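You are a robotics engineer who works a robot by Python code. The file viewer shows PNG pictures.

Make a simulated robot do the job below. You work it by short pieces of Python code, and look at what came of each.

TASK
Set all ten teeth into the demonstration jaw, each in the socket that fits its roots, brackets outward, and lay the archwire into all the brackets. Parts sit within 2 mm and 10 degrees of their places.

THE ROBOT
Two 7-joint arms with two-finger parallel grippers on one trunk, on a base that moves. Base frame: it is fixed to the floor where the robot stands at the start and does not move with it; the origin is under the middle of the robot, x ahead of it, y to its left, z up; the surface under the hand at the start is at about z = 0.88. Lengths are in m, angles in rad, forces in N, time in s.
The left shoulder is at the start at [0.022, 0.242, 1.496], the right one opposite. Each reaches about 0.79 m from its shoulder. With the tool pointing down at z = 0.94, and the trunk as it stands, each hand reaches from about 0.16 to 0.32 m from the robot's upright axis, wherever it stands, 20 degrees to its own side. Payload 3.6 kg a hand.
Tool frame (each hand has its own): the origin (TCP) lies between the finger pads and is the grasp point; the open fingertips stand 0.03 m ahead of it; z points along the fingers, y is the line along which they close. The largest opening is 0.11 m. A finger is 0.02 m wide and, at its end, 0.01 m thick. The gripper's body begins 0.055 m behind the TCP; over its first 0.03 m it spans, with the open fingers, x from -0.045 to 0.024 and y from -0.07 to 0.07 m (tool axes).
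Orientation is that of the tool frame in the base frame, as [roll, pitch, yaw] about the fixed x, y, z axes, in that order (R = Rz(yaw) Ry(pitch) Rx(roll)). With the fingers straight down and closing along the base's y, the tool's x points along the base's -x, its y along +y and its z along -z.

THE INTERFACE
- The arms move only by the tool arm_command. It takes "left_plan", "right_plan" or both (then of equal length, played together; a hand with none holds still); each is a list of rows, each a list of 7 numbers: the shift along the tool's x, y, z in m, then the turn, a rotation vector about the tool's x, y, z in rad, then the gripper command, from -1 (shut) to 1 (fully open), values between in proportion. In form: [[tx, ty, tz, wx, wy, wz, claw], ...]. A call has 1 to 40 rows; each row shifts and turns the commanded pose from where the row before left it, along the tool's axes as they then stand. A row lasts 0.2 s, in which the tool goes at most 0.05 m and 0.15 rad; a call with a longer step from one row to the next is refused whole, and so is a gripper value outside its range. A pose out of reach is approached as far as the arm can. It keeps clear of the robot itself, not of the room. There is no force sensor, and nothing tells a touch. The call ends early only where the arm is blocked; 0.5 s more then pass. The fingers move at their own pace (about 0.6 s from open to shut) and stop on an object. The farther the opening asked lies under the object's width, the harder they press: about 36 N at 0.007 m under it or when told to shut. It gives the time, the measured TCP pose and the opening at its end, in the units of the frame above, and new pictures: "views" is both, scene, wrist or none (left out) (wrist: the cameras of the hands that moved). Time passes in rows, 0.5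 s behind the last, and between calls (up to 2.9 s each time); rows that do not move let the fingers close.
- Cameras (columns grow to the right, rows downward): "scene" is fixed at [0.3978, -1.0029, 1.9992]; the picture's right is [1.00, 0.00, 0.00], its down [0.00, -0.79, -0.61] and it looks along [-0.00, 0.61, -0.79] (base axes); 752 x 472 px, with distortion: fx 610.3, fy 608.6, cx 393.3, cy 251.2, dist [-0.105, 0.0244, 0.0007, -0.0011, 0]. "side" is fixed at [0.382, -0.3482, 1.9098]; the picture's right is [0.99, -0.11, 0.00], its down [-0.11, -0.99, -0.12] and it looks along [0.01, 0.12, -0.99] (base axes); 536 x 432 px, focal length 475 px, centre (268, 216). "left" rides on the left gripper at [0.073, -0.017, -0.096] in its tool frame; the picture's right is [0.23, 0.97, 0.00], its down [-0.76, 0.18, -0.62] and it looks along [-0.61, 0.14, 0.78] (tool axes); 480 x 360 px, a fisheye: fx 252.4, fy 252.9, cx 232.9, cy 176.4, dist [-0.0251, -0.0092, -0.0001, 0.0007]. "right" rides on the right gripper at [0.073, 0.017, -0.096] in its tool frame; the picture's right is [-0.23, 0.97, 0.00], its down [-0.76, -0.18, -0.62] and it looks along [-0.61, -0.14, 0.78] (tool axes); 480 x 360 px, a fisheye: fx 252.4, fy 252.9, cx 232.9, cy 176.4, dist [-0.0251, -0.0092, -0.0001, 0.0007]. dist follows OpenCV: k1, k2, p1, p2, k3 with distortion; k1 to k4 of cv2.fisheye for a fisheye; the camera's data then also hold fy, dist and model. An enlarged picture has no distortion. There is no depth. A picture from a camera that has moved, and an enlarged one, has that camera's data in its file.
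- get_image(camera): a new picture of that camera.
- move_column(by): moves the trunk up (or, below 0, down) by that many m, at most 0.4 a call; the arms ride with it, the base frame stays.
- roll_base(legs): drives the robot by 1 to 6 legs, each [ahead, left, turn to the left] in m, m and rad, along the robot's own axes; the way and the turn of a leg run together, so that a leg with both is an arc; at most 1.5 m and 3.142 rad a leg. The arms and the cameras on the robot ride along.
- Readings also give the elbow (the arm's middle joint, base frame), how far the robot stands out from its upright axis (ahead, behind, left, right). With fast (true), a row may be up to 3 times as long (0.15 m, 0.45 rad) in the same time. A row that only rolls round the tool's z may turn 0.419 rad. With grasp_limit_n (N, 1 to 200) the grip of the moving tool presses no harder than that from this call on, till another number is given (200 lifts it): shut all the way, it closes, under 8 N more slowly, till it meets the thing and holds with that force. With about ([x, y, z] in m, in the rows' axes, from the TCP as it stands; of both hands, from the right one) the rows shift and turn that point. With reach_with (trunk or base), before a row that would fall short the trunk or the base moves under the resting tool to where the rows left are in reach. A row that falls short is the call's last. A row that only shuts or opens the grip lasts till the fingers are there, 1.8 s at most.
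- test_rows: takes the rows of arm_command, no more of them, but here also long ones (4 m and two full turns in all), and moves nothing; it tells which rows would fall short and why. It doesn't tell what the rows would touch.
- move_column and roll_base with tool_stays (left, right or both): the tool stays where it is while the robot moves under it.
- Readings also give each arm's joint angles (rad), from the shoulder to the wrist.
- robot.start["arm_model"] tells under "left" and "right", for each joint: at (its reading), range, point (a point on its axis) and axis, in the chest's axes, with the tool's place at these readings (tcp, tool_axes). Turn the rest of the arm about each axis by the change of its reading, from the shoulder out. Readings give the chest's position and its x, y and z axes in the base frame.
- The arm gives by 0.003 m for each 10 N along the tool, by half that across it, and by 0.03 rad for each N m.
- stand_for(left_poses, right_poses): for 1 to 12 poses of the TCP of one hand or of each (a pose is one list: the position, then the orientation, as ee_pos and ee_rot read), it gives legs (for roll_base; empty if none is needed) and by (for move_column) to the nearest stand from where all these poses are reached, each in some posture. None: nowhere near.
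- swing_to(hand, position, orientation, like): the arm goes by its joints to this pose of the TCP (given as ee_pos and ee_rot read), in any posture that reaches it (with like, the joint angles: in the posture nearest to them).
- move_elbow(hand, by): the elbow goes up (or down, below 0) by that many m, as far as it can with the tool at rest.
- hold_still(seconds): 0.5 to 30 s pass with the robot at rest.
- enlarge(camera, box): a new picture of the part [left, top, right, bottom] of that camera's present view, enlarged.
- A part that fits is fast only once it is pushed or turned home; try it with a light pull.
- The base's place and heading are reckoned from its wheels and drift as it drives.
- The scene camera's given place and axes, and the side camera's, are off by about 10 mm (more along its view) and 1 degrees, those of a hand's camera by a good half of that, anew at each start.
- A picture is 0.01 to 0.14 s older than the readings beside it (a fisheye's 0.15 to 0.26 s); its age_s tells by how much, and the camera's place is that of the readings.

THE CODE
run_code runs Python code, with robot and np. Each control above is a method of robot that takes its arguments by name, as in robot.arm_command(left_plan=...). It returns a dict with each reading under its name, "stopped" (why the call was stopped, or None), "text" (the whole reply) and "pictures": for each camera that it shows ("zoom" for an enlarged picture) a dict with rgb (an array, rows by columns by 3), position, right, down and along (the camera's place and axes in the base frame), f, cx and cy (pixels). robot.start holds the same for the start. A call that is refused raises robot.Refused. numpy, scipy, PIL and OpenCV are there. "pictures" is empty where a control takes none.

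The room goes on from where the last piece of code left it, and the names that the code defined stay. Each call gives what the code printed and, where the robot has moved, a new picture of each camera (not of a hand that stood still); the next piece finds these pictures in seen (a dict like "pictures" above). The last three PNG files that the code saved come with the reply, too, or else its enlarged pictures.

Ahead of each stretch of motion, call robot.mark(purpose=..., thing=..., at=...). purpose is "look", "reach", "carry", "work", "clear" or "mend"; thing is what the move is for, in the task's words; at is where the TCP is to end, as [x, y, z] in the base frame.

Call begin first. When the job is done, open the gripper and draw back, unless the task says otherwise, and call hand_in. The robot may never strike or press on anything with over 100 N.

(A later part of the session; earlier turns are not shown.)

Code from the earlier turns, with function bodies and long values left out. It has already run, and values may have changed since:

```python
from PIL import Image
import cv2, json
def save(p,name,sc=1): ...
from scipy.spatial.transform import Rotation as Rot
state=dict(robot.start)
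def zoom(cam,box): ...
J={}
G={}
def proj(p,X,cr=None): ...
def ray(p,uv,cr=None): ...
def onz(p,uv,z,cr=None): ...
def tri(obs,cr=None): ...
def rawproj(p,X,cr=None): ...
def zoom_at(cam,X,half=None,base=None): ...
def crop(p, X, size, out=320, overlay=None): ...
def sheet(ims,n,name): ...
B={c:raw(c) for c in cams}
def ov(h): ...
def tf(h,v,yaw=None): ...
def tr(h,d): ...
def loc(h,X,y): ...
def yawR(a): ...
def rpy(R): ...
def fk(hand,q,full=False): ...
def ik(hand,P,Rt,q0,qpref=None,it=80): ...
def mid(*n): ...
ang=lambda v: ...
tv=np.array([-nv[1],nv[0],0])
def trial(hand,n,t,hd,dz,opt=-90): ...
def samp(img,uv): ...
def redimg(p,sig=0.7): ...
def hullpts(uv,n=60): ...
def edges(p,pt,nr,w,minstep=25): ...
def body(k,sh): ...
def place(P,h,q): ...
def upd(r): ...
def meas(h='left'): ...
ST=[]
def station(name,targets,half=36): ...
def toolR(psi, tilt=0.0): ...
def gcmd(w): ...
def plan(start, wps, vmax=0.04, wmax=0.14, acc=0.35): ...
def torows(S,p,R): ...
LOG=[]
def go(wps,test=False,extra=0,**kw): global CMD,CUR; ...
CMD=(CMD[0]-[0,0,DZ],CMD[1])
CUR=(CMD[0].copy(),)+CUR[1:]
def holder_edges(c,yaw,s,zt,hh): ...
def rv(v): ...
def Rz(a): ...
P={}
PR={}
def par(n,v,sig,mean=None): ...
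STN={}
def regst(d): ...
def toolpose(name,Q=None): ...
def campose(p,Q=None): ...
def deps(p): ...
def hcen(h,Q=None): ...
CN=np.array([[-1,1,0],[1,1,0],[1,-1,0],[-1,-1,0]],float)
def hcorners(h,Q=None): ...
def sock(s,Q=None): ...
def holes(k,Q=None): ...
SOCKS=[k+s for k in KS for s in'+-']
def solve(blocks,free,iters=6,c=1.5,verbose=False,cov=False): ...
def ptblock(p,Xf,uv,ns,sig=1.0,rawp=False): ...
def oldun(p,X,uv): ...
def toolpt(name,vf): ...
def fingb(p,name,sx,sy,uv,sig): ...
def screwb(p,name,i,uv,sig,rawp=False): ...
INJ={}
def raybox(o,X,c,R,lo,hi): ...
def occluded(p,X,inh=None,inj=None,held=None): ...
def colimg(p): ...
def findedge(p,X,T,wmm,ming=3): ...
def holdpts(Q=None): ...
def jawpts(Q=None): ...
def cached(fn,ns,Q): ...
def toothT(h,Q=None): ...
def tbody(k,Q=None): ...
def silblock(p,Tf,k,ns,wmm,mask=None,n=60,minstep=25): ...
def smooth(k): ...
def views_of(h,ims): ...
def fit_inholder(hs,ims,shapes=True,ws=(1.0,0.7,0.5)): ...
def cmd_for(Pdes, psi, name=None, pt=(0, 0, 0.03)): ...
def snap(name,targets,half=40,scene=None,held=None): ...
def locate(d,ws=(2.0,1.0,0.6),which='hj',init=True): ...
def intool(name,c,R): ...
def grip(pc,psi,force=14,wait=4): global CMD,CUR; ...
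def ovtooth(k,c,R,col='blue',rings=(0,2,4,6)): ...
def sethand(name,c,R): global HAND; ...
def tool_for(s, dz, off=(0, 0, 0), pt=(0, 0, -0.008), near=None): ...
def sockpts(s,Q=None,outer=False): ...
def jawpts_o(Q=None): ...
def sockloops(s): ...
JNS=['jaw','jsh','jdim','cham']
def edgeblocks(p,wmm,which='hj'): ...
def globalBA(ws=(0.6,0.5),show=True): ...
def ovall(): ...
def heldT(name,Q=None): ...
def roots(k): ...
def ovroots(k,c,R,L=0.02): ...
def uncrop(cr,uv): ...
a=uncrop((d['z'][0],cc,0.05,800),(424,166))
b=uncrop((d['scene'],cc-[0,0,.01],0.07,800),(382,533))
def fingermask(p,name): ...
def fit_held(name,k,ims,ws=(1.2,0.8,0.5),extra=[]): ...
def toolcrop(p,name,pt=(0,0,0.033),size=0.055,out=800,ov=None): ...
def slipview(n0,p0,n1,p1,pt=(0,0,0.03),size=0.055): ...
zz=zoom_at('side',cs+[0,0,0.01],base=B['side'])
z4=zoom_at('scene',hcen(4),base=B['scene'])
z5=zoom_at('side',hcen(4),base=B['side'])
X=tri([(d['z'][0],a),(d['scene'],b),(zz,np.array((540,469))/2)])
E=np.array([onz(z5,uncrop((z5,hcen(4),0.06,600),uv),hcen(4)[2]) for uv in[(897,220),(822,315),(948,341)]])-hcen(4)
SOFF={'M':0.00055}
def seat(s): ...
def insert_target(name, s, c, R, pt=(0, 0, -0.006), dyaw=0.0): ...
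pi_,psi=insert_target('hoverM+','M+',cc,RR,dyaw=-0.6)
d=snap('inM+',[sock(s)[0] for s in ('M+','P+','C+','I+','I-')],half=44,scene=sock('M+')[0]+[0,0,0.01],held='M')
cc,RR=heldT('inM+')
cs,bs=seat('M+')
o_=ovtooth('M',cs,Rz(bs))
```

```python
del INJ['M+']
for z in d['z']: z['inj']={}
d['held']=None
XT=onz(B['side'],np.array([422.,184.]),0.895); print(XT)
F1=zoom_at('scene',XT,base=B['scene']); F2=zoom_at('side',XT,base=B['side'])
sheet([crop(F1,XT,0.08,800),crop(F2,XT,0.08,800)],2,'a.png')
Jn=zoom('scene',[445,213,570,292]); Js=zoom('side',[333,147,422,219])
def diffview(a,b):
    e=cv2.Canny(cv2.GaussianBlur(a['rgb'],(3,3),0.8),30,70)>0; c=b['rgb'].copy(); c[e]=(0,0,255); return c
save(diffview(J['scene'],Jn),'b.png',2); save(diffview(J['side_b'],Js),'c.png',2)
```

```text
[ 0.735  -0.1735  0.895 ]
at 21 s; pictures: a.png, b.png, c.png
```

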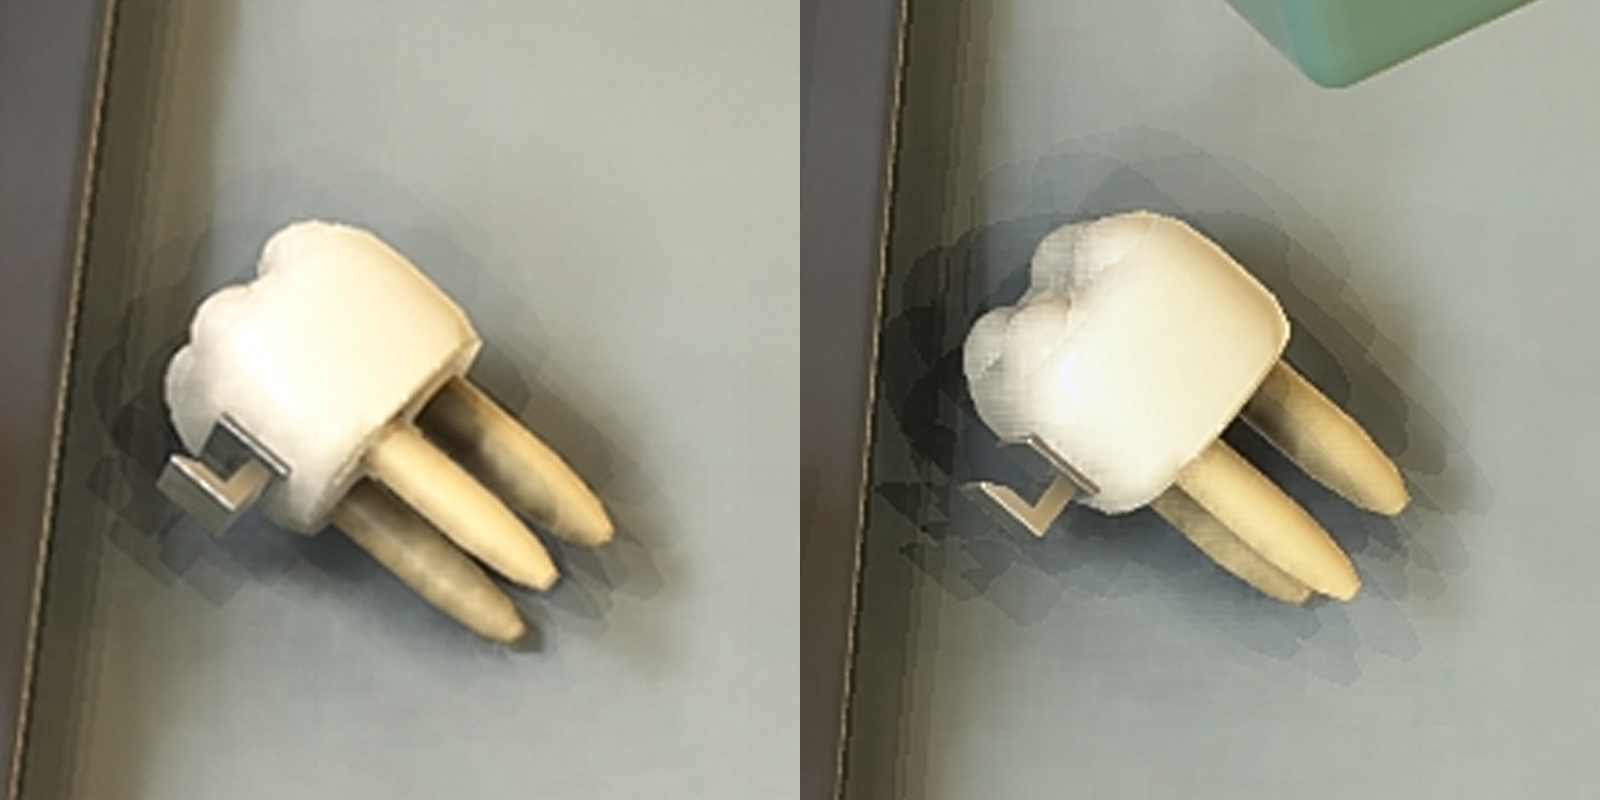

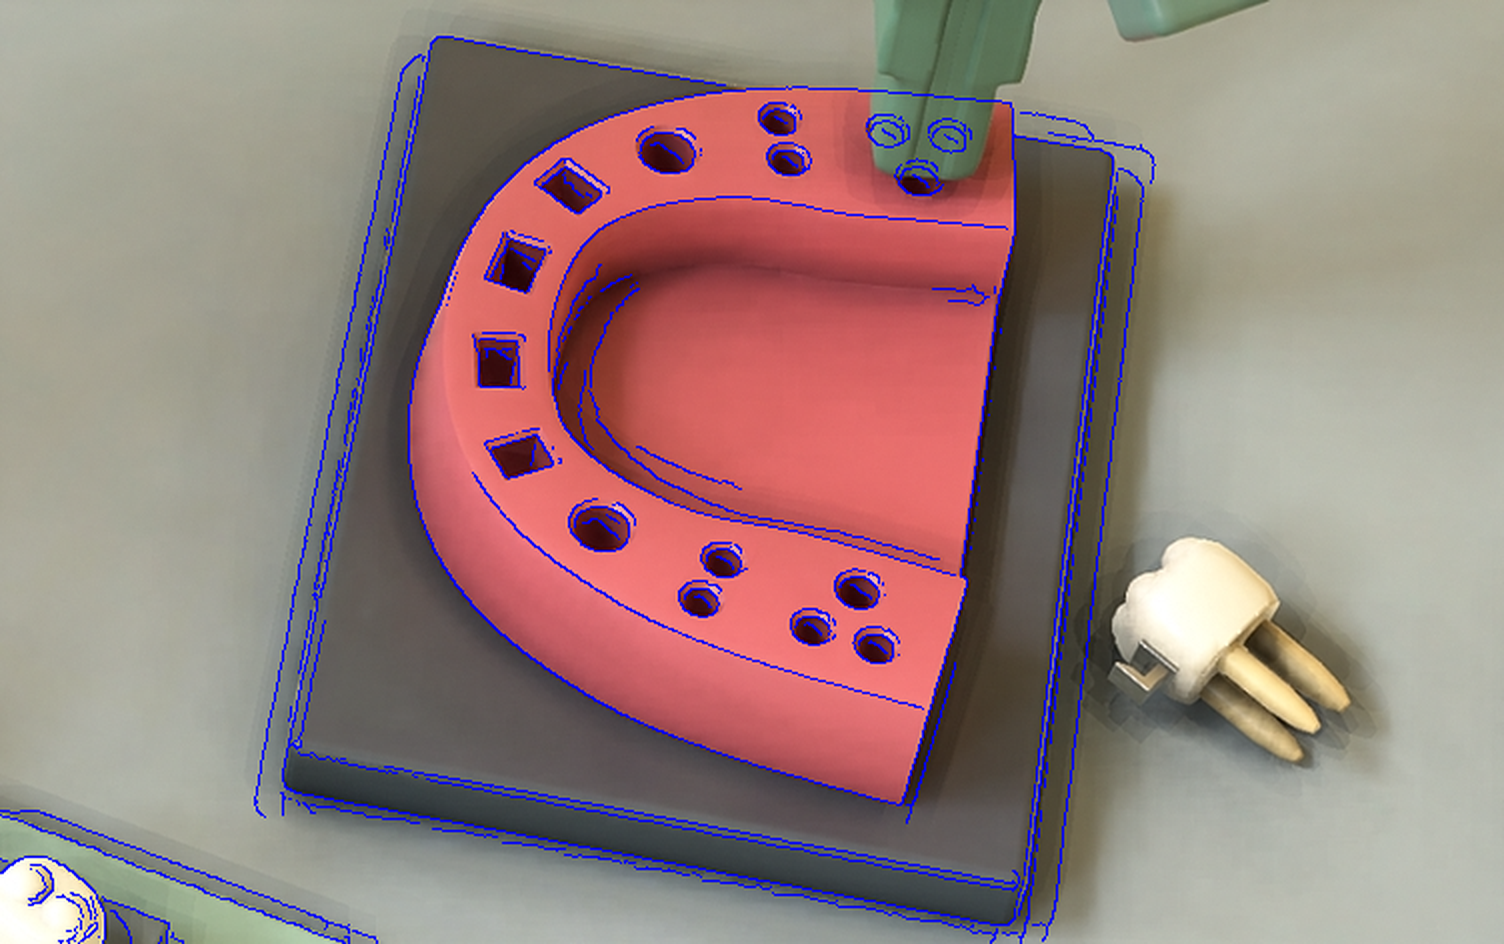

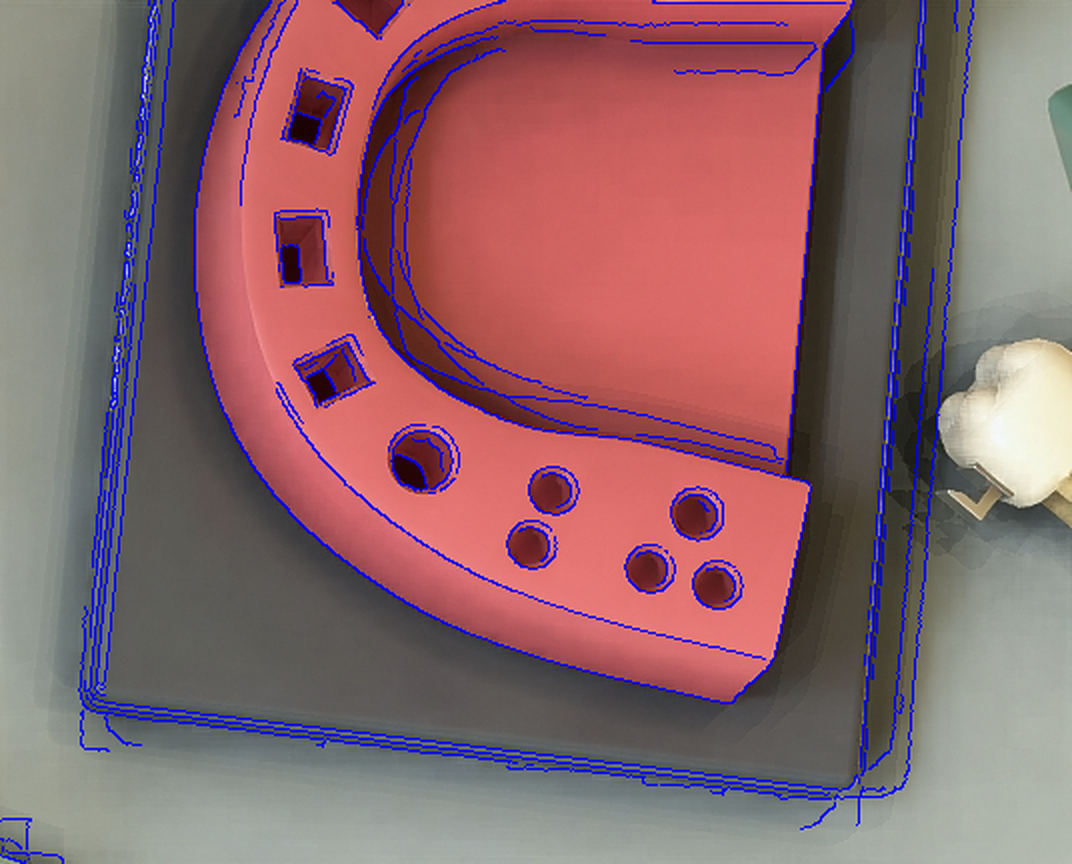

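```python
locate(d,ws=(1.5,0.8,0.5,0.4))
for n in('hoverM+','inM+'):
    tp,tR=toolpose(n); cc_=tp+tR@HAND[0]; RR_=tR@HAND[1]; cs,bs=seat('M+')
    print(n,((cc_-cs)@Rz(bs)*1e3).round(2),np.degrees(Rot.from_matrix(Rz(bs).T@RR_).as_euler('xyz')).round(2))
o_=[(l,'cyan') for s in SOCKS for l in sockloops(s)]
sheet([crop(d['z'][0],sock('M+')[0],0.06,600,o_),crop(d['z'][2],sock('C+')[0],0.06,600,o_),crop(d['z'][3],sock('I+')[0],0.06,600,o_)],3,'a.png')
S=plan((np.array([0.6829,-0.0785,0.9882]),84.73,0,0),[(np.array([*pi_[:2],0.9832]),psi,0,0,0.005,0.002),(pi_-[0,0,0.0012],psi,0,0,0.007)]); print(S)
zc=[zoom_at('left',sock(s)[0],half=16,base=d['raw']) for s in('P+','C+','L+','I+')]
sheet([Image.fromarray(z['rgb']).resize((700,700),Image.LANCZOS) for z in zc],2,'b.png')
```

```text
n 226 med 1.27 p90 2.25
inM+ vis-read [-0.7 -0.2 -0.8 -0.6 -1.3 -0.4] act-cmd [-1.5 -1.5 -1.4] [ 0.5 -3.9 -5.1]
hoverM+ [-1.46 -0.34 30.07] [-0.63  0.13 -0.14]
inM+ [-0.09  0.86 -1.96] [-0.81  0.23  0.41]
[[ 0.6827 -0.0775  0.9849 85.2209  0.      0.    ]
 [ 0.6826 -0.0769  0.9795 85.4773  0.      0.    ]
 [ 0.6826 -0.0769  0.9734 85.4773  0.      0.    ]
 [ 0.6826 -0.0769  0.9674 85.4773  0.      0.    ]
 [ 0.6826 -0.0769  0.9613 85.4773  0.      0.    ]
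 [ 0.6826 -0.0769  0.9569 85.4773  0.      0.    ]]
at 21 s; pictures: a.png, b.png
```

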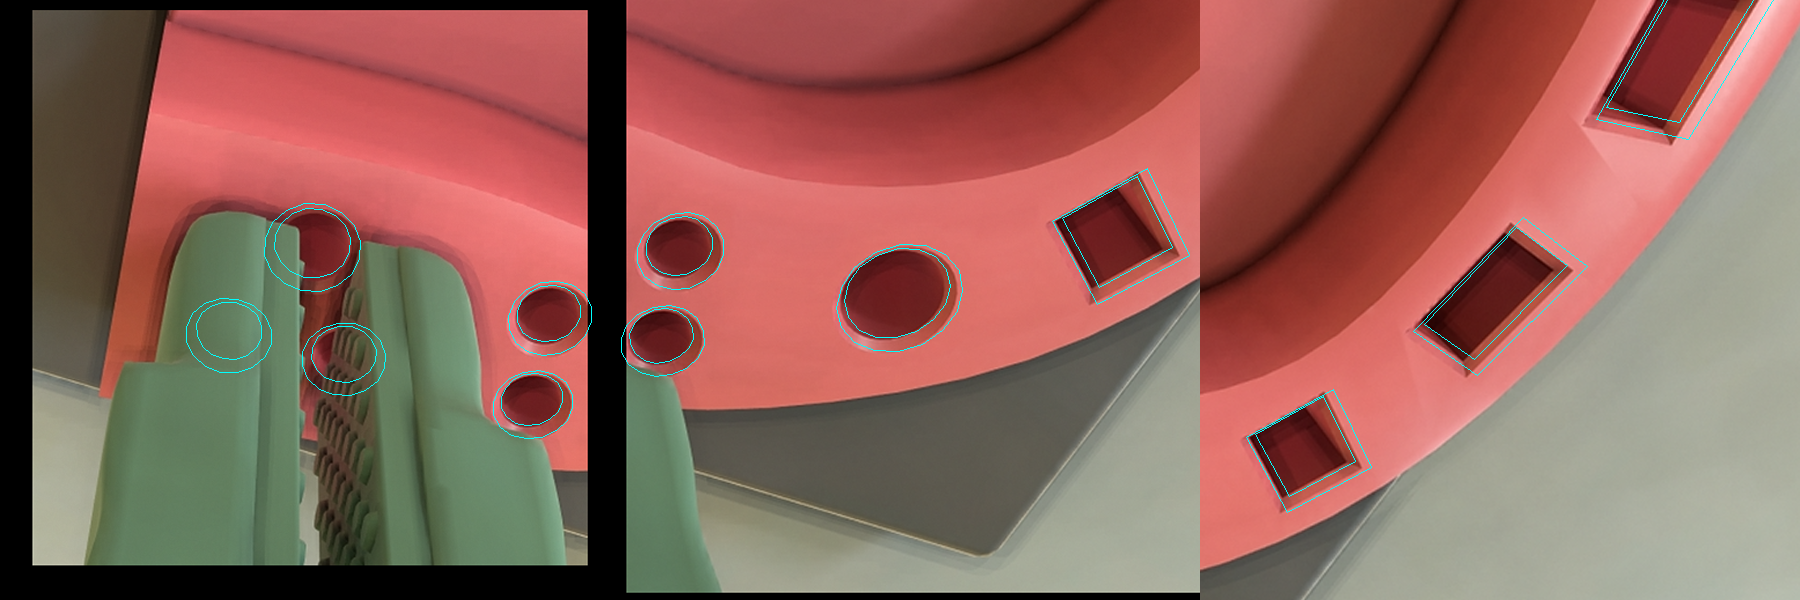

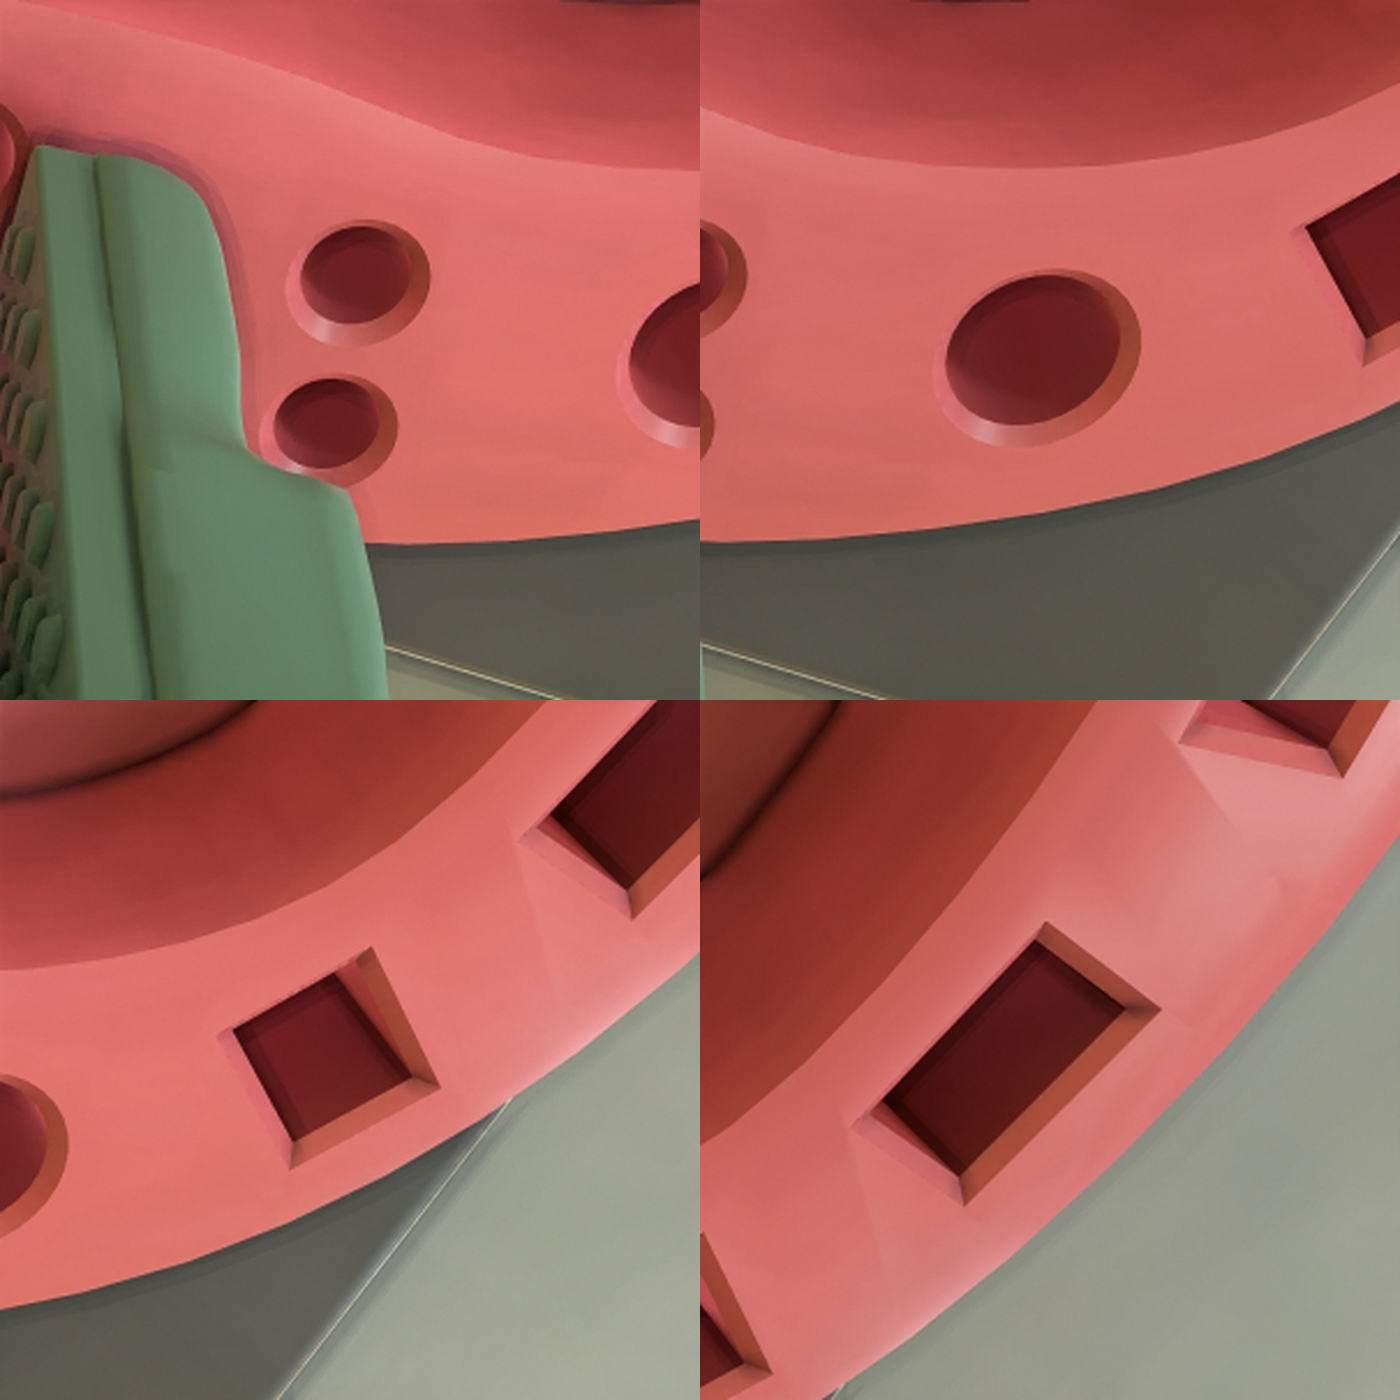

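```python
old=[z['rgb'] for z in d['z']]
d2=snap('inM+b',[sock(s)[0] for s in ('M+','P+','C+','I+','I-')],half=44,scene=sock('M+')[0]+[0,0,0.01])
print([np.abs(a.astype(int)-z['rgb']).mean().round(2) for a,z in zip(old,d2['z'])],d2['raw']['position'],d['raw']['position'])
for dd in(d,d2):
    n='st_'+dd['name']; m,s=PR[n]; PR[n]=(m,s*5); P[n]=m.copy()
    locate(dd,ws=(2.5,2.0,1.5,1.0,0.8,0.5,0.4)); PR[n]=(m,s)
    tp,tR=toolpose(dd['name']); cc_=tp+tR@HAND[0]; RR_=tR@HAND[1]; print(((cc_-cs)@Rz(bs)*1e3).round(2),np.degrees(Rot.from_matrix(Rz(bs).T@RR_).as_euler('xyz')).round(2))
sheet([crop(dd['z'][i],sock(s)[0],0.06,500,o_) for dd in(d,d2) for i,s in((0,'M+'),(2,'C+'),(3,'I+'))],3,'a.png')
```

```text
[np.float64(13.8), np.float64(1.42), np.float64(2.7), np.float64(4.0), np.float64(0.82)] [ 0.6911 -0.1517  1.0524] [ 0.6911 -0.1517  1.0524]
n 278 med 0.46 p90 1.61
inM+ vis-read [ -0.3  -0.4  -2.  -23.5  -7.8  -2.6] act-cmd [-1.2 -1.7 -2.6] [ 8.9 18.4 -3. ]
[-0.04  1.33 -3.13] [ 0.5  -0.13  0.53]
n 274 med 0.45 p90 1.66
inM+b vis-read [ -0.4  -0.5  -1.9 -21.8  -9.5  -1.5] act-cmd [-1.2 -1.9 -2.5] [10.5 16.6 -4. ]
[-0.1   1.31 -3.01] [ 0.41 -0.23  0.47]
at 21 s; pictures: a.png
```

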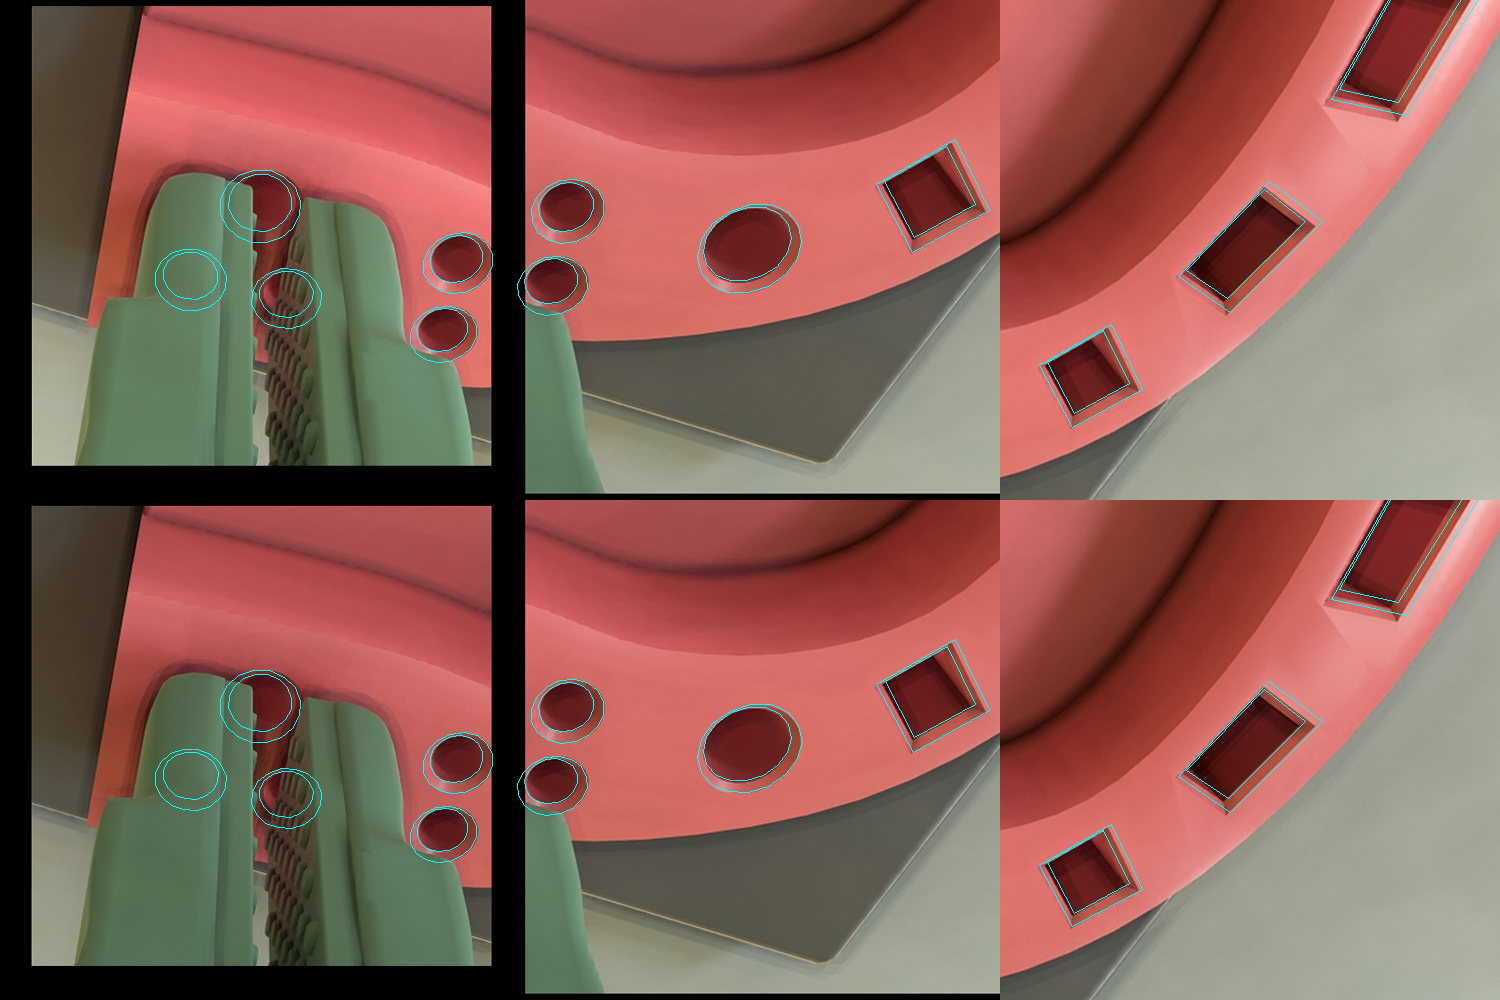

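```python
for z in zc: z['st']='inM+'
def rectc(s,i,Q=None):
    Q=P if Q is None else Q
    c,b=sock(s,Q); dd=Q['jdim']; a=dd[0:2] if s[0]=='I' else dd[2:4]; e=Q['cham'][0]; return c+Rz(b)@(CN[i]*[a[0]+e,a[1]+e,0])
def holec(s,i,Q=None):
    c,b=sock(s,Q); hh=holes(s[0],Q)[i]; return c+Rz(b)@[hh[0],hh[1],0]
n='st_inM+'; P[n]=PR[n][0].copy()
k=480/700; picks=[(zc[0],lambda Q:holec('P+',1,Q),(358.5,282.5)),(zc[0],lambda Q:holec('P+',0,Q),(328,431)),(zc[1],lambda Q:holec('C+',0,Q),(337.5,357))]
for z,s,uvs in[(zc[2],'L+',[(219,333),(372,247),(440,388),(291,468)]),(zc[3],'I+',[(151,428),(347,222),(462,309),(265,505)]),(zc[3],'I-',[(478,43),(643,77)])]:
    for uv in uvs:
        i=int(np.argmin([np.linalg.norm(proj(z,rectc(s,i))-np.array(uv)*k) for i in range(4)])); picks.append((z,lambda Q,s=s,i=i:rectc(s,i,Q),uv))
bl=[ptblock(z,f,np.array(uv)*k,JNS,1.5) for z,f,uv in picks]
print([(f(P)*1.5).round(0) for f,_ in bl],[z['f'] for z in zc])
for mult in(1,10):
    m,s=PR[n]; PR[n]=(m,s*mult); solve(bl,[n],iters=10,c=10); PR[n]=(m,s)
    print(mult,((P[n]-m)*1e3).round(1),[(f(P)*1.5).round(0) for f,_ in bl])
    tp,tR=toolpose('inM+'); cc_=tp+tR@HAND[0]; RR_=tR@HAND[1]; print(((cc_-cs)@Rz(bs)*1e3).round(2),np.degrees(Rot.from_matrix(Rz(bs).T@RR_).as_euler('xyz')).round(2))
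for z in d['z']+zc: print(z['f'],z['cx'],z['cy'],z['rgb'].shape,(rawproj(d['raw'],np.array([ray(z,np.array(u,float))[0]+ray(z,np.array(u,float))[1] for u in[(0,0),(480,480),(240,240)]]))).round(1).tolist())
```

```text
[array([10., -6.]), array([10., -5.]), array([12., -4.]), array([12., -6.]), array([16., -8.]), array([18., -6.]), array([14., -4.]), array([17., -8.]), array([ 21., -11.]), array([23., -9.]), array([19., -6.]), array([ 23., -12.]), array([ 25., -10.])] [1790.6, 1790.6, 1790.6, 1790.6]
1 [-0.4 -1.3  1.2 -0.5  0.4  0.2] [array([-0., -0.]), array([ 1., -1.]), array([-1.,  1.]), array([-2.,  0.]), array([ 0., -1.]), array([ 1., -0.]), array([-1.,  1.]), array([-1., -1.]), array([-0., -1.]), array([ 1., -0.]), array([0., 1.]), array([ 0., -0.]), array([1., 1.])]
[-1.26  0.46  0.07] [-0.82  0.33  0.37]
10 [-0.2 -1.3  1.  -4.6  1.1 -0.7] [array([0., 0.]), array([ 1., -0.]), array([-0.,  1.]), array([-2.,  0.]), array([ 0., -1.]), array([ 1., -0.]), array([-1.,  1.]), array([-1., -1.]), array([-0., -1.]), array([ 1., -0.]), array([0., 1.]), array([ 0., -0.]), array([0., 1.])]
[-1.21  0.44 -0.16] [-0.58  0.37  0.43]
1297.4 272.8 481.9 (480, 480, 3) [[183.0, 88.0], [272.8, 176.0], [226.6, 129.8]]
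1284.5 52.3 428.6 (480, 480, 3) [[223.0, 95.2], [313.8, 186.1], [269.2, 139.8]]
1189.8 -119.0 417.2 (480, 480, 3) [[257.0, 91.6], [349.8, 188.7], [306.2, 140.2]]
869.5 -291.0 518.8 (480, 480, 3) [[306.2, 45.4], [413.0, 167.3], [366.4, 106.1]]
684.0 -289.2 597.1 (480, 480, 3) [[316.1, 4.3], [440.1, 144.8], [387.3, 72.0]]
1790.6 6.9 488.8 (480, 480, 3) [[232.0, 109.1], [298.0, 175.2], [265.3, 141.7]]
1790.6 -255.9 487.4 (480, 480, 3) [[267.8, 109.8], [330.9, 175.4], [300.5, 142.6]]
1790.6 -511.6 558.2 (480, 480, 3) [[300.8, 102.1], [359.6, 166.4], [331.8, 134.4]]
1790.6 -763.9 754.5 (480, 480, 3) [[329.1, 81.2], [383.6, 143.1], [358.1, 112.1]]
at 21 s; pictures: none, as the robot has not moved
```

```python
ST[:]=[s for s in ST if s['name']!='inM+b']
m,s=PR['st_inM+']; solve(bl,['st_inM+'],iters=10,c=10)
TP_={'rl':(-6.27,0,None),'ru':(5.17,6.0,None),'rd':(5.17,-6.0,None),'lt':(20.1,3,14.3),'lb':(20.1,3,6.4),'pt':(14.2,4.4,13.5)}
pk={'rl':((604,538),(602,507)),'ru':((549,583),(552,592)),'rd':((517,637),(506,598)),'lt':((172,459),(180,485)),'lb':((233,508),(237,533)),'pt':((224,415),(233,437))}
R0=np.stack([[np.cos(np.radians(223)),np.sin(np.radians(223)),0],[0,0,1],[np.cos(np.radians(133)),np.sin(np.radians(133)),0]],1); LYR=R0.copy()
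par('ly',[*XT,0,0,0],[.05]*3+[1]*3); par('rootL',[0.022],0.003)
def lyT(Q=None):
    q=(P if Q is None else Q)['ly']; return q[:3],rv(q[3:])@LYR
def tpt(Tf,v):
    def f(Q):
        c,R=Tf(Q); return c+R@np.array([v[0]*1e-3,v[1]*1e-3,-Q['rootL'][0] if v[2] is None else v[2]*1e-3])
    return f
LB=[ptblock(p,tpt(lyT,TP_[k]),uncrop((p,XT,0.08,800),uv),['ly','rootL']) for k in pk for p,uv in zip((F1,F2),pk[k])]
solve(LB,['ly','rootL'],iters=15,c=5,verbose=True)
for wmm in(1.0,0.6):
    sb=[silblock(p,lyT,'M',['ly'],wmm) for p in(F1,F2)]; solve(LB+sb,['ly','rootL'],iters=4,verbose=True)
c,R=lyT(); print(c,P['rootL'],'\n',R,'az z',ang(R[:,2]),'az b',ang(R[:,0]),'lowest',(tbody('M')@R.T+c)[:,2].min(),[tpt(lyT,TP_[k])(P)[2] for k in('rl','rd')])
o_=ovtooth('M',c,R)+[(np.array([[v[0]*1e-3,v[1]*1e-3,0],[v[0]*1e-3,v[1]*1e-3,-P['rootL'][0]]])@R.T+c,'blue') for v in[TP_[k] for k in('rl','ru','rd')]]
sheet([crop(F1,XT,0.08,800,o_),crop(F2,XT,0.08,800,o_)],2,'a.png')
# jaw base corners and table height
for nm,obs in[('base top far+',[(Jn,(1112,156),2),(J['side_a'],(938,188),2)]),('base top far-',[(Jn,(1018,880),2),(Js,(853,780),2)]),('gum end - in',[(Jn,(966,579),2),(Js,(810,484),2)]),('gum end + in',[(Jn,(1014,230),2),(J['side_a'],(853,386),2)]),('palate',[(Jn,(962,575),2),(Js,(790,472),2)]),('base foot',[(J['scene'],(214,590),1.5),(J['left'],(163,118),2)])]:
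    print(nm,tri([(p,np.array(uv)/s) for p,uv,s in obs]))
# the box on the gripper's -x side
Xb=tri([(G['scene_l'],np.array((742,206))/1.5),(G['side_l'],np.array((876,118))/2)]); tp,tR=toolpose('start'); print('box corner in tool',(Xb-tp)@tR)
```

```text
n 24 med 0.75 p90 1.57
n 68 med 0.57 p90 1.49
n 69 med 0.54 p90 1.43
[ 0.7366 -0.1746  0.889 ] [0.0211] 
 [[-0.7104  0.0372 -0.7028]
 [-0.702  -0.1103  0.7036]
 [-0.0513  0.9932  0.1044]] az z 134.96780742614175 az b 224.65861679799184 lowest 0.8773305187995438 [np.float64(0.8871506288870173), np.float64(0.8806041859980313)]
base top far+ [ 0.728  -0.0534  0.8927]
base top far- [ 0.6877 -0.2299  0.894 ]
gum end - in [ 0.6796 -0.1802  0.9198]
gum end + in [ 0.6989 -0.0951  0.9192]
palate [ 0.6786 -0.177   0.9164]
base foot [ 0.5555 -0.2016  0.8816]
box corner in tool [-0.0432 -0.0133 -0.0577]
at 21 s; pictures: a.png
```

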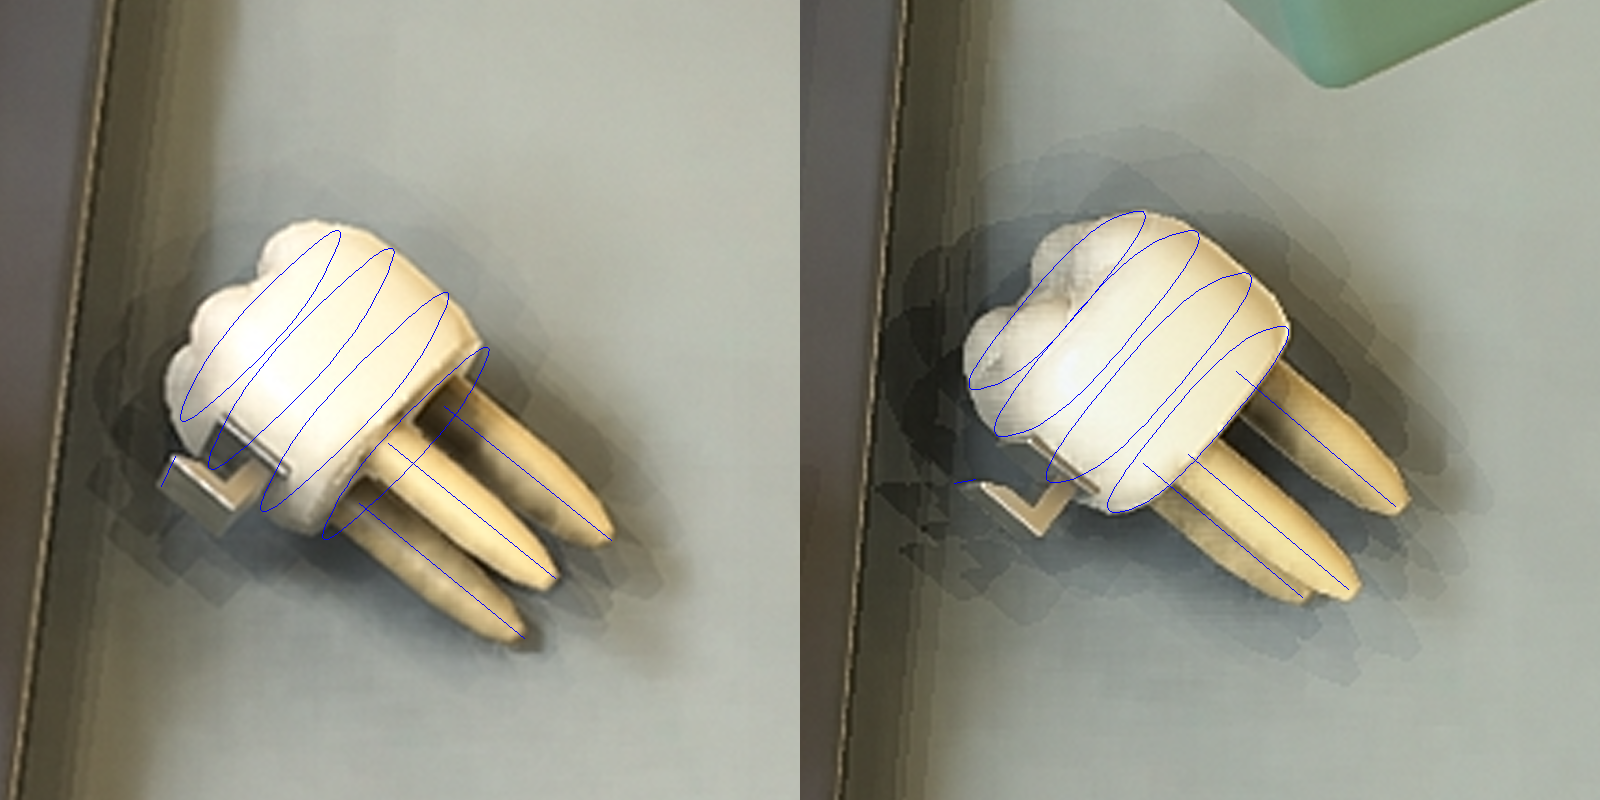

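```python
def toolR(psi,tilt=0.0):
    t=(tilt,0.0) if np.isscalar(tilt) else tilt
    return yawR(np.radians(psi))@rv(np.radians([t[0],t[1],0]))
def decomp(R,near):
    # R = toolR(psi,(tx,ty))
    z=R[:,2]; ax=np.cross([0,0,-1.],z); s=np.linalg.norm(ax); a=np.arctan2(s,-z[2]); W=rv(ax/s*a) if s>1e-9 else np.eye(3)
    R0=W.T@R; psi=np.degrees(np.arctan2(-R0[1,0],-R0[0,0])); psi+=360*np.round((near-psi)/360)
    t=np.degrees(Rot.from_matrix(yawR(np.radians(psi)).T@R).as_rotvec()); return psi,(t[0],t[1])
def vec7(w):
    t=(w[2],0.0) if np.isscalar(w[2]) else w[2]; return np.array([*w[0],w[1],t[0],t[1],w[3]],float)
def plan(start,wps,vmax=0.04,wmax=0.14,acc=0.35):
    K=[vec7(start)]+[vec7(w) for w in wps]
    V=[w[4] if len(w)>4 and w[4] else vmax for w in wps]; BL=[w[5] if len(w)>5 else 0 for w in wps]
    pts=[K[0]];vs=[V[0]]
    for i in range(1,len(K)):
        a=pts[-1]; b=K[i]; bl=BL[i-1] if i<len(K)-1 else 0
        if bl>0:
            l1=np.linalg.norm(b[:3]-K[i-1][:3]); l2=np.linalg.norm(K[i+1][:3]-b[:3])
            e=b+(K[i-1]-b)*min(bl/max(l1,1e-9),np.linalg.norm(b[:3]-a[:3])/max(l1,1e-9)); g=b+(K[i+1]-b)*min(bl/max(l2,1e-9),0.6)
        else: e=b
        for u in np.linspace(0,1,201)[1:]: pts.append(a+(e-a)*u); vs.append(V[i-1])
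        if bl>0:
            for u in np.linspace(0,1,101)[1:]: pts.append((1-u)**2*e+2*u*(1-u)*b+u*u*g); vs.append(V[i-1]*(1-u)+V[i]*u)
    pts=np.array(pts); vs=np.array(vs)[1:]; dP=np.diff(pts,axis=0)
    ds=np.maximum(np.linalg.norm(dP[:,:3],axis=1)/vmax,np.radians(np.linalg.norm(dP[:,3:6],axis=1))/wmax)+1e-9
    cap=np.minimum(1,ds/np.maximum(np.linalg.norm(dP[:,:3],axis=1)/vs,1e-12))
    v=np.concatenate([[0],cap[:-1],[0]])
    for i in range(1,len(v)): v[i]=min(v[i],np.sqrt(v[i-1]**2+2*acc*ds[i-1]))
    for i in range(len(v)-2,-1,-1): v[i]=min(v[i],np.sqrt(v[i+1]**2+2*acc*ds[i]))
    T=np.concatenate([[0],np.cumsum(2*ds/np.maximum(v[1:]+v[:-1],1e-9))]); n=max(1,int(np.ceil(T[-1])))
    return np.stack([np.interp(np.linspace(0,T[-1],n+1)[1:],T,pts[:,j]) for j in range(7)],1)
def torows(S,p,R):
    rows=[]
    for s in S:
        R2=toolR(s[3],(s[4],s[5])); rows.append([*(R.T@(s[:3]-p)),*Rot.from_matrix(R.T@R2).as_rotvec(),gcmd(s[6])]); p,R=s[:3].copy(),R2
    return [[float(x) for x in r] for r in rows],p,R
def go(wps,test=False,extra=0,**kw):
    global CMD,CUR
    pk={k:kw.pop(k) for k in('vmax','wmax','acc') if k in kw}
    S=plan(CUR,wps,**pk); rows,p,R=torows(S,*CMD); rows+=[[0,0,0,0,0,0,rows[-1][6]]]*extra
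    assert max(np.linalg.norm(r[3:6]) for r in rows)<0.15 and max(np.linalg.norm(r[:3]) for r in rows)<0.05
    if test: print(len(rows),robot.test_rows(left_plan=rows[:40])['text']); return S
    q0=np.array(state['left_joint angles'])
    for i in range(0,len(rows),40):
        r=upd(robot.arm_command(left_plan=rows[i:i+40],**kw))
        if r['stopped']: print('STOPPED',r['text']); break
    CMD=(p,R); CUR=(p.copy(),S[-1][3],(S[-1][4],S[-1][5]),S[-1][6]); m=meas()
    LOG.append((p.copy(),R.copy(),m[0],m[1],q0,np.array(r['left_joint angles']),S))
    print(len(rows),'rows t',r['time_s'],'cmd',p,'meas-cmd mm',((m[0]-p)*1e3).round(1),'rot mrad',(Rot.from_matrix(m[1]@R.T).as_rotvec()*1e3).round(1),'w',r['left_width'],'q',r['left_joint angles'],'elb',r['left_elbow'])
    if r['stopped']: raise RuntimeError('stopped')
    return r
def grip(force=14,to=None):
    global CMD,CUR
    rows=[[0,0,0,0,0,0,-1.0]]
    if to is not None:
        rows,p,R=torows([vec7((*to,0))],*CMD); rows+=[[0,0,0,0,0,0,-1.0]]; CMD=(p,R); CUR=(p.copy(),to[1],to[2],0.0)
    else: CUR=CUR[:3]+(0.0,)
    r=upd(robot.arm_command(left_plan=rows,grasp_limit_n=force)); print('t',r['time_s'],'w',r['left_width'],r['stopped'],((meas()[0]-CMD[0])*1e3).round(1)); return r
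def chest(): return np.array(state['chest position']),np.array(state['chest axes']).T
def ikpath(S,q=None):
    cp,cR=chest(); q=np.array(state['left_joint angles']) if q is None else q; out=[]
    for s in S:
        q,e,el=ik('left',cR.T@(s[:3]-cp),cR.T@toolR(s[3],(s[4],s[5])),q); out.append((q.copy(),e,cR@el+cp))
    return out
def boxpts(lo,hi,st=0.003):
    g=np.stack(np.meshgrid(*[np.linspace(a,b,max(2,int((b-a)/st)+1)) for a,b in zip(lo,hi)],indexing='ij'),-1).reshape(-1,3)
    return g[((g<=np.array(lo)+1e-9)|(g>=np.array(hi)-1e-9)).any(1)]
def handpts(w):
    h=w/2; return {'fing':np.vstack([boxpts([-.01,h,.012],[.01,h+.01,.03],.002),boxpts([-.01,-h-.01,.012],[.01,-h,.03],.002),boxpts([-.01,h,-.055],[.01,h+.016,.012]),boxpts([-.01,-h-.016,-.055],[.01,-h,.012])]),
     'body':np.vstack([boxpts([-.024,-.058,-.12],[.024,.058,-.055],.005),boxpts([-.045,-.016,-.125],[-.024,.016,-.056],.005),boxpts([-.045,-.045,-.23],[.045,.045,-.11],.008)]),'cam':boxpts([.058,-.038,-.125],[.098,.002,-.083],.005)}
from scipy.spatial import cKDTree
ZT=0.881
def archline():
    C=np.array([sock(s)[0] for s in['M+','P+','C+','L+','I+','I-','L-','C-','P-','M-']]); C=np.vstack([C[0]+(C[0]-C[1])*0.1,C,C[-1]+(C[-1]-C[-2])*0.1])
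    return np.vstack([C[i]+np.linspace(0,1,20)[:,None]*(C[i+1]-C[i]) for i in range(len(C)-1)])
def clearance(X):
    jR=Rz(P['jaw'][2]); L=(X-[*P['jaw'][:2],0])@jR
    def sd(dh,dz): return np.hypot(np.maximum(dh,0),np.maximum(dz,0))+np.minimum(np.maximum(dh,dz),0)
    dplate=np.maximum(np.maximum(L[:,0]-0.026,-0.1115-L[:,0]),np.abs(L[:,1])-0.091)
    dg=cKDTree(archline()[:,:2]).query(X[:,:2])[0]-0.018
    return {'table':(X[:,2]-ZT).min(),'plate':sd(dplate,X[:,2]-0.894).min(),'gum':sd(dg,X[:,2]-P['jaw'][3]).min()}
def report(p,R,w): return {k:{a:round(b*1e3,1) for a,b in clearance(v@R.T+p).items()} for k,v in handpts(w).items()}
print(((np.array([[0.728,-0.0534,0],[0.6877,-0.2299,0],[0.5555,-0.2016,0]])-[*P['jaw'][:2],0])@Rz(P['jaw'][2])))
cL,RL=lyT(); cL=cL+[0,0,0.0025]
def slant(al,camup,s0,l0):
    # tool pose in the tooth's frame; al = angle between the approach and the tooth's m-d axis
    a=np.radians(al); zt=-np.array([0,np.cos(a),np.sin(a)]); lat=np.array([0,-np.sin(a),np.cos(a)]); xt=-lat if camup else lat
    Rt=np.stack([xt,np.cross(zt,xt),zt],1); tip=np.array([0.0033,0,0])-zt*s0*1e-3+lat*(l0+10)*1e-3
    return tip-zt*0.03,Rt
for camup,near1,near2 in((True,135,-6),(False,315,174)):
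    for al in(40,45):
        t,Rt=slant(al,camup,4.5,0.0); p1,R1=cL+RL@t,RL@Rt; cs,bs=seat('M+'); p2,R2=cs+Rz(bs)@t,Rz(bs)@Rt
        a1=decomp(R1,near1); a2=decomp(R2,near2)
        S=plan(CUR,[(CUR[0]+[0,0,.04],CUR[1],0,0.0),(p1+[0,0,.06],*a1,0.05),(p1,*a1,0.05),(p1+[0,0,.07],*a1,0),(p2+[0,0,.05],*a2,0),(p2,*a2,0)]); o=ikpath(S)
        i1=np.argmin(np.linalg.norm(S[:,:3]-p1,axis=1))
        print(camup,al,np.round(a1[0]),np.round(a1[1]),np.round(a2[0]),np.round(a2[1]),len(S),'err',round(max(x[1] for x in o),4),'\n q pick',o[i1][0].round(2),o[i1][2].round(2),'q put',o[-1][0].round(2),o[-1][2].round(2),'max elbow t',round(max(x[2]@tv for x in o),3))
        print('  ',report(p1,R1,0.046)); print('  ',report(p2,R2,0.034))
```

```text
[[-0.1112 -0.0913  0.    ]
 [-0.1105  0.0898  0.    ]
 [ 0.0246  0.0911  0.    ]]
True 40 134.0 [ 3. 34.] -6.0 [  0. -50.] 37 err 0.0865 
 q pick [ 1.17  1.59 -1.62  1.47 -1.73  0.51 -0.06] [0.44 0.07 1.23] q put [ 1.93  1.97 -2.31  1.97 -2.86  0.97 -1.89] [0.36 0.15 1.2 ] max elbow t 0.287
   {'fing': {'table': np.float64(1.2), 'plate': np.float64(-4.7), 'gum': np.float64(3.8)}, 'body': {'table': np.float64(53.8), 'plate': np.float64(40.8), 'gum': np.float64(15.7)}, 'cam': {'table': np.float64(134.4), 'plate': np.float64(121.5), 'gum': np.float64(101.9)}}
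   {'fing': {'table': np.float64(42.9), 'plate': np.float64(29.9), 'gum': np.float64(2.9)}, 'body': {'table': np.float64(86.9), 'plate': np.float64(73.9), 'gum': np.float64(46.8)}, 'cam': {'table': np.float64(48.2), 'plate': np.float64(55.9), 'gum': np.float64(44.8)}}
True 45 134.0 [ 3. 39.] -6.0 [  0. -45.] 37 err 0.0276 
 q pick [ 1.15  1.6  -1.68  1.48 -1.72  0.31  0.04] [0.44 0.07 1.23] q put [ 1.68  1.9  -2.11  1.93 -2.86  0.91 -1.87] [0.38 0.14 1.23] max elbow t 0.283
   {'fing': {'table': np.float64(-0.4), 'plate': np.float64(-5.6), 'gum': np.float64(3.9)}, 'body': {'table': np.float64(45.2), 'plate': np.float64(32.2), 'gum': np.float64(6.8)}, 'cam': {'table': np.float64(131.6), 'plate': np.float64(118.6), 'gum': np.float64(98.6)}}
   {'fing': {'table': np.float64(43.2), 'plate': np.float64(30.2), 'gum': np.float64(3.2)}, 'body': {'table': np.float64(93.4), 'plate': np.float64(80.4), 'gum': np.float64(53.4)}, 'cam': {'table': np.float64(60.9), 'plate': np.float64(63.8), 'gum': np.float64(50.3)}}
False 40 314.0 [ -3. -34.] 174.0 [ 0. 50.] 58 err 0.087 
 q pick [ 0.76  1.57 -1.24  1.44 -1.71  0.46  3.  ] [0.44 0.06 1.23] q put [ 1.91  1.97 -2.3   1.97 -2.86  0.97  1.27] [0.36 0.15 1.2 ] max elbow t 0.286
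   {'fing': {'table': np.float64(1.2), 'plate': np.float64(-4.7), 'gum': np.float64(3.8)}, 'body': {'table': np.float64(62.5), 'plate': np.float64(49.5), 'gum': np.float64(22.5)}, 'cam': {'table': np.float64(45.4), 'plate': np.float64(32.4), 'gum': np.float64(5.3)}}
   {'fing': {'table': np.float64(42.9), 'plate': np.float64(29.9), 'gum': np.float64(2.9)}, 'body': {'table': np.float64(71.4), 'plate': np.float64(58.4), 'gum': np.float64(31.9)}, 'cam': {'table': np.float64(167.7), 'plate': np.float64(154.7), 'gum': np.float64(127.6)}}
False 45 314.0 [ -3. -39.] 174.0 [ 0. 45.] 58 err 0.0515 
 q pick [ 0.79  1.59 -1.34  1.47 -1.7   0.29  3.  ] [0.44 0.07 1.23] q put [ 1.66  1.89 -2.1   1.93 -2.86  0.9   1.28] [0.38 0.14 1.23] max elbow t 0.283
   {'fing': {'table': np.float64(-0.4), 'plate': np.float64(-5.6), 'gum': np.float64(3.9)}, 'body': {'table': np.float64(55.5), 'plate': np.float64(42.5), 'gum': np.float64(15.4)}, 'cam': {'table': np.float64(31.7), 'plate': np.float64(18.7), 'gum': np.float64(-7.5)}}
   {'fing': {'table': np.float64(43.2), 'plate': np.float64(30.2), 'gum': np.float64(3.2)}, 'body': {'table': np.float64(79.3), 'plate': np.float64(66.3), 'gum': np.float64(39.4)}, 'cam': {'table': np.float64(171.2), 'plate': np.float64(158.2), 'gum': np.float64(131.2)}}
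at 21 s; pictures: none, as the robot has not moved
```

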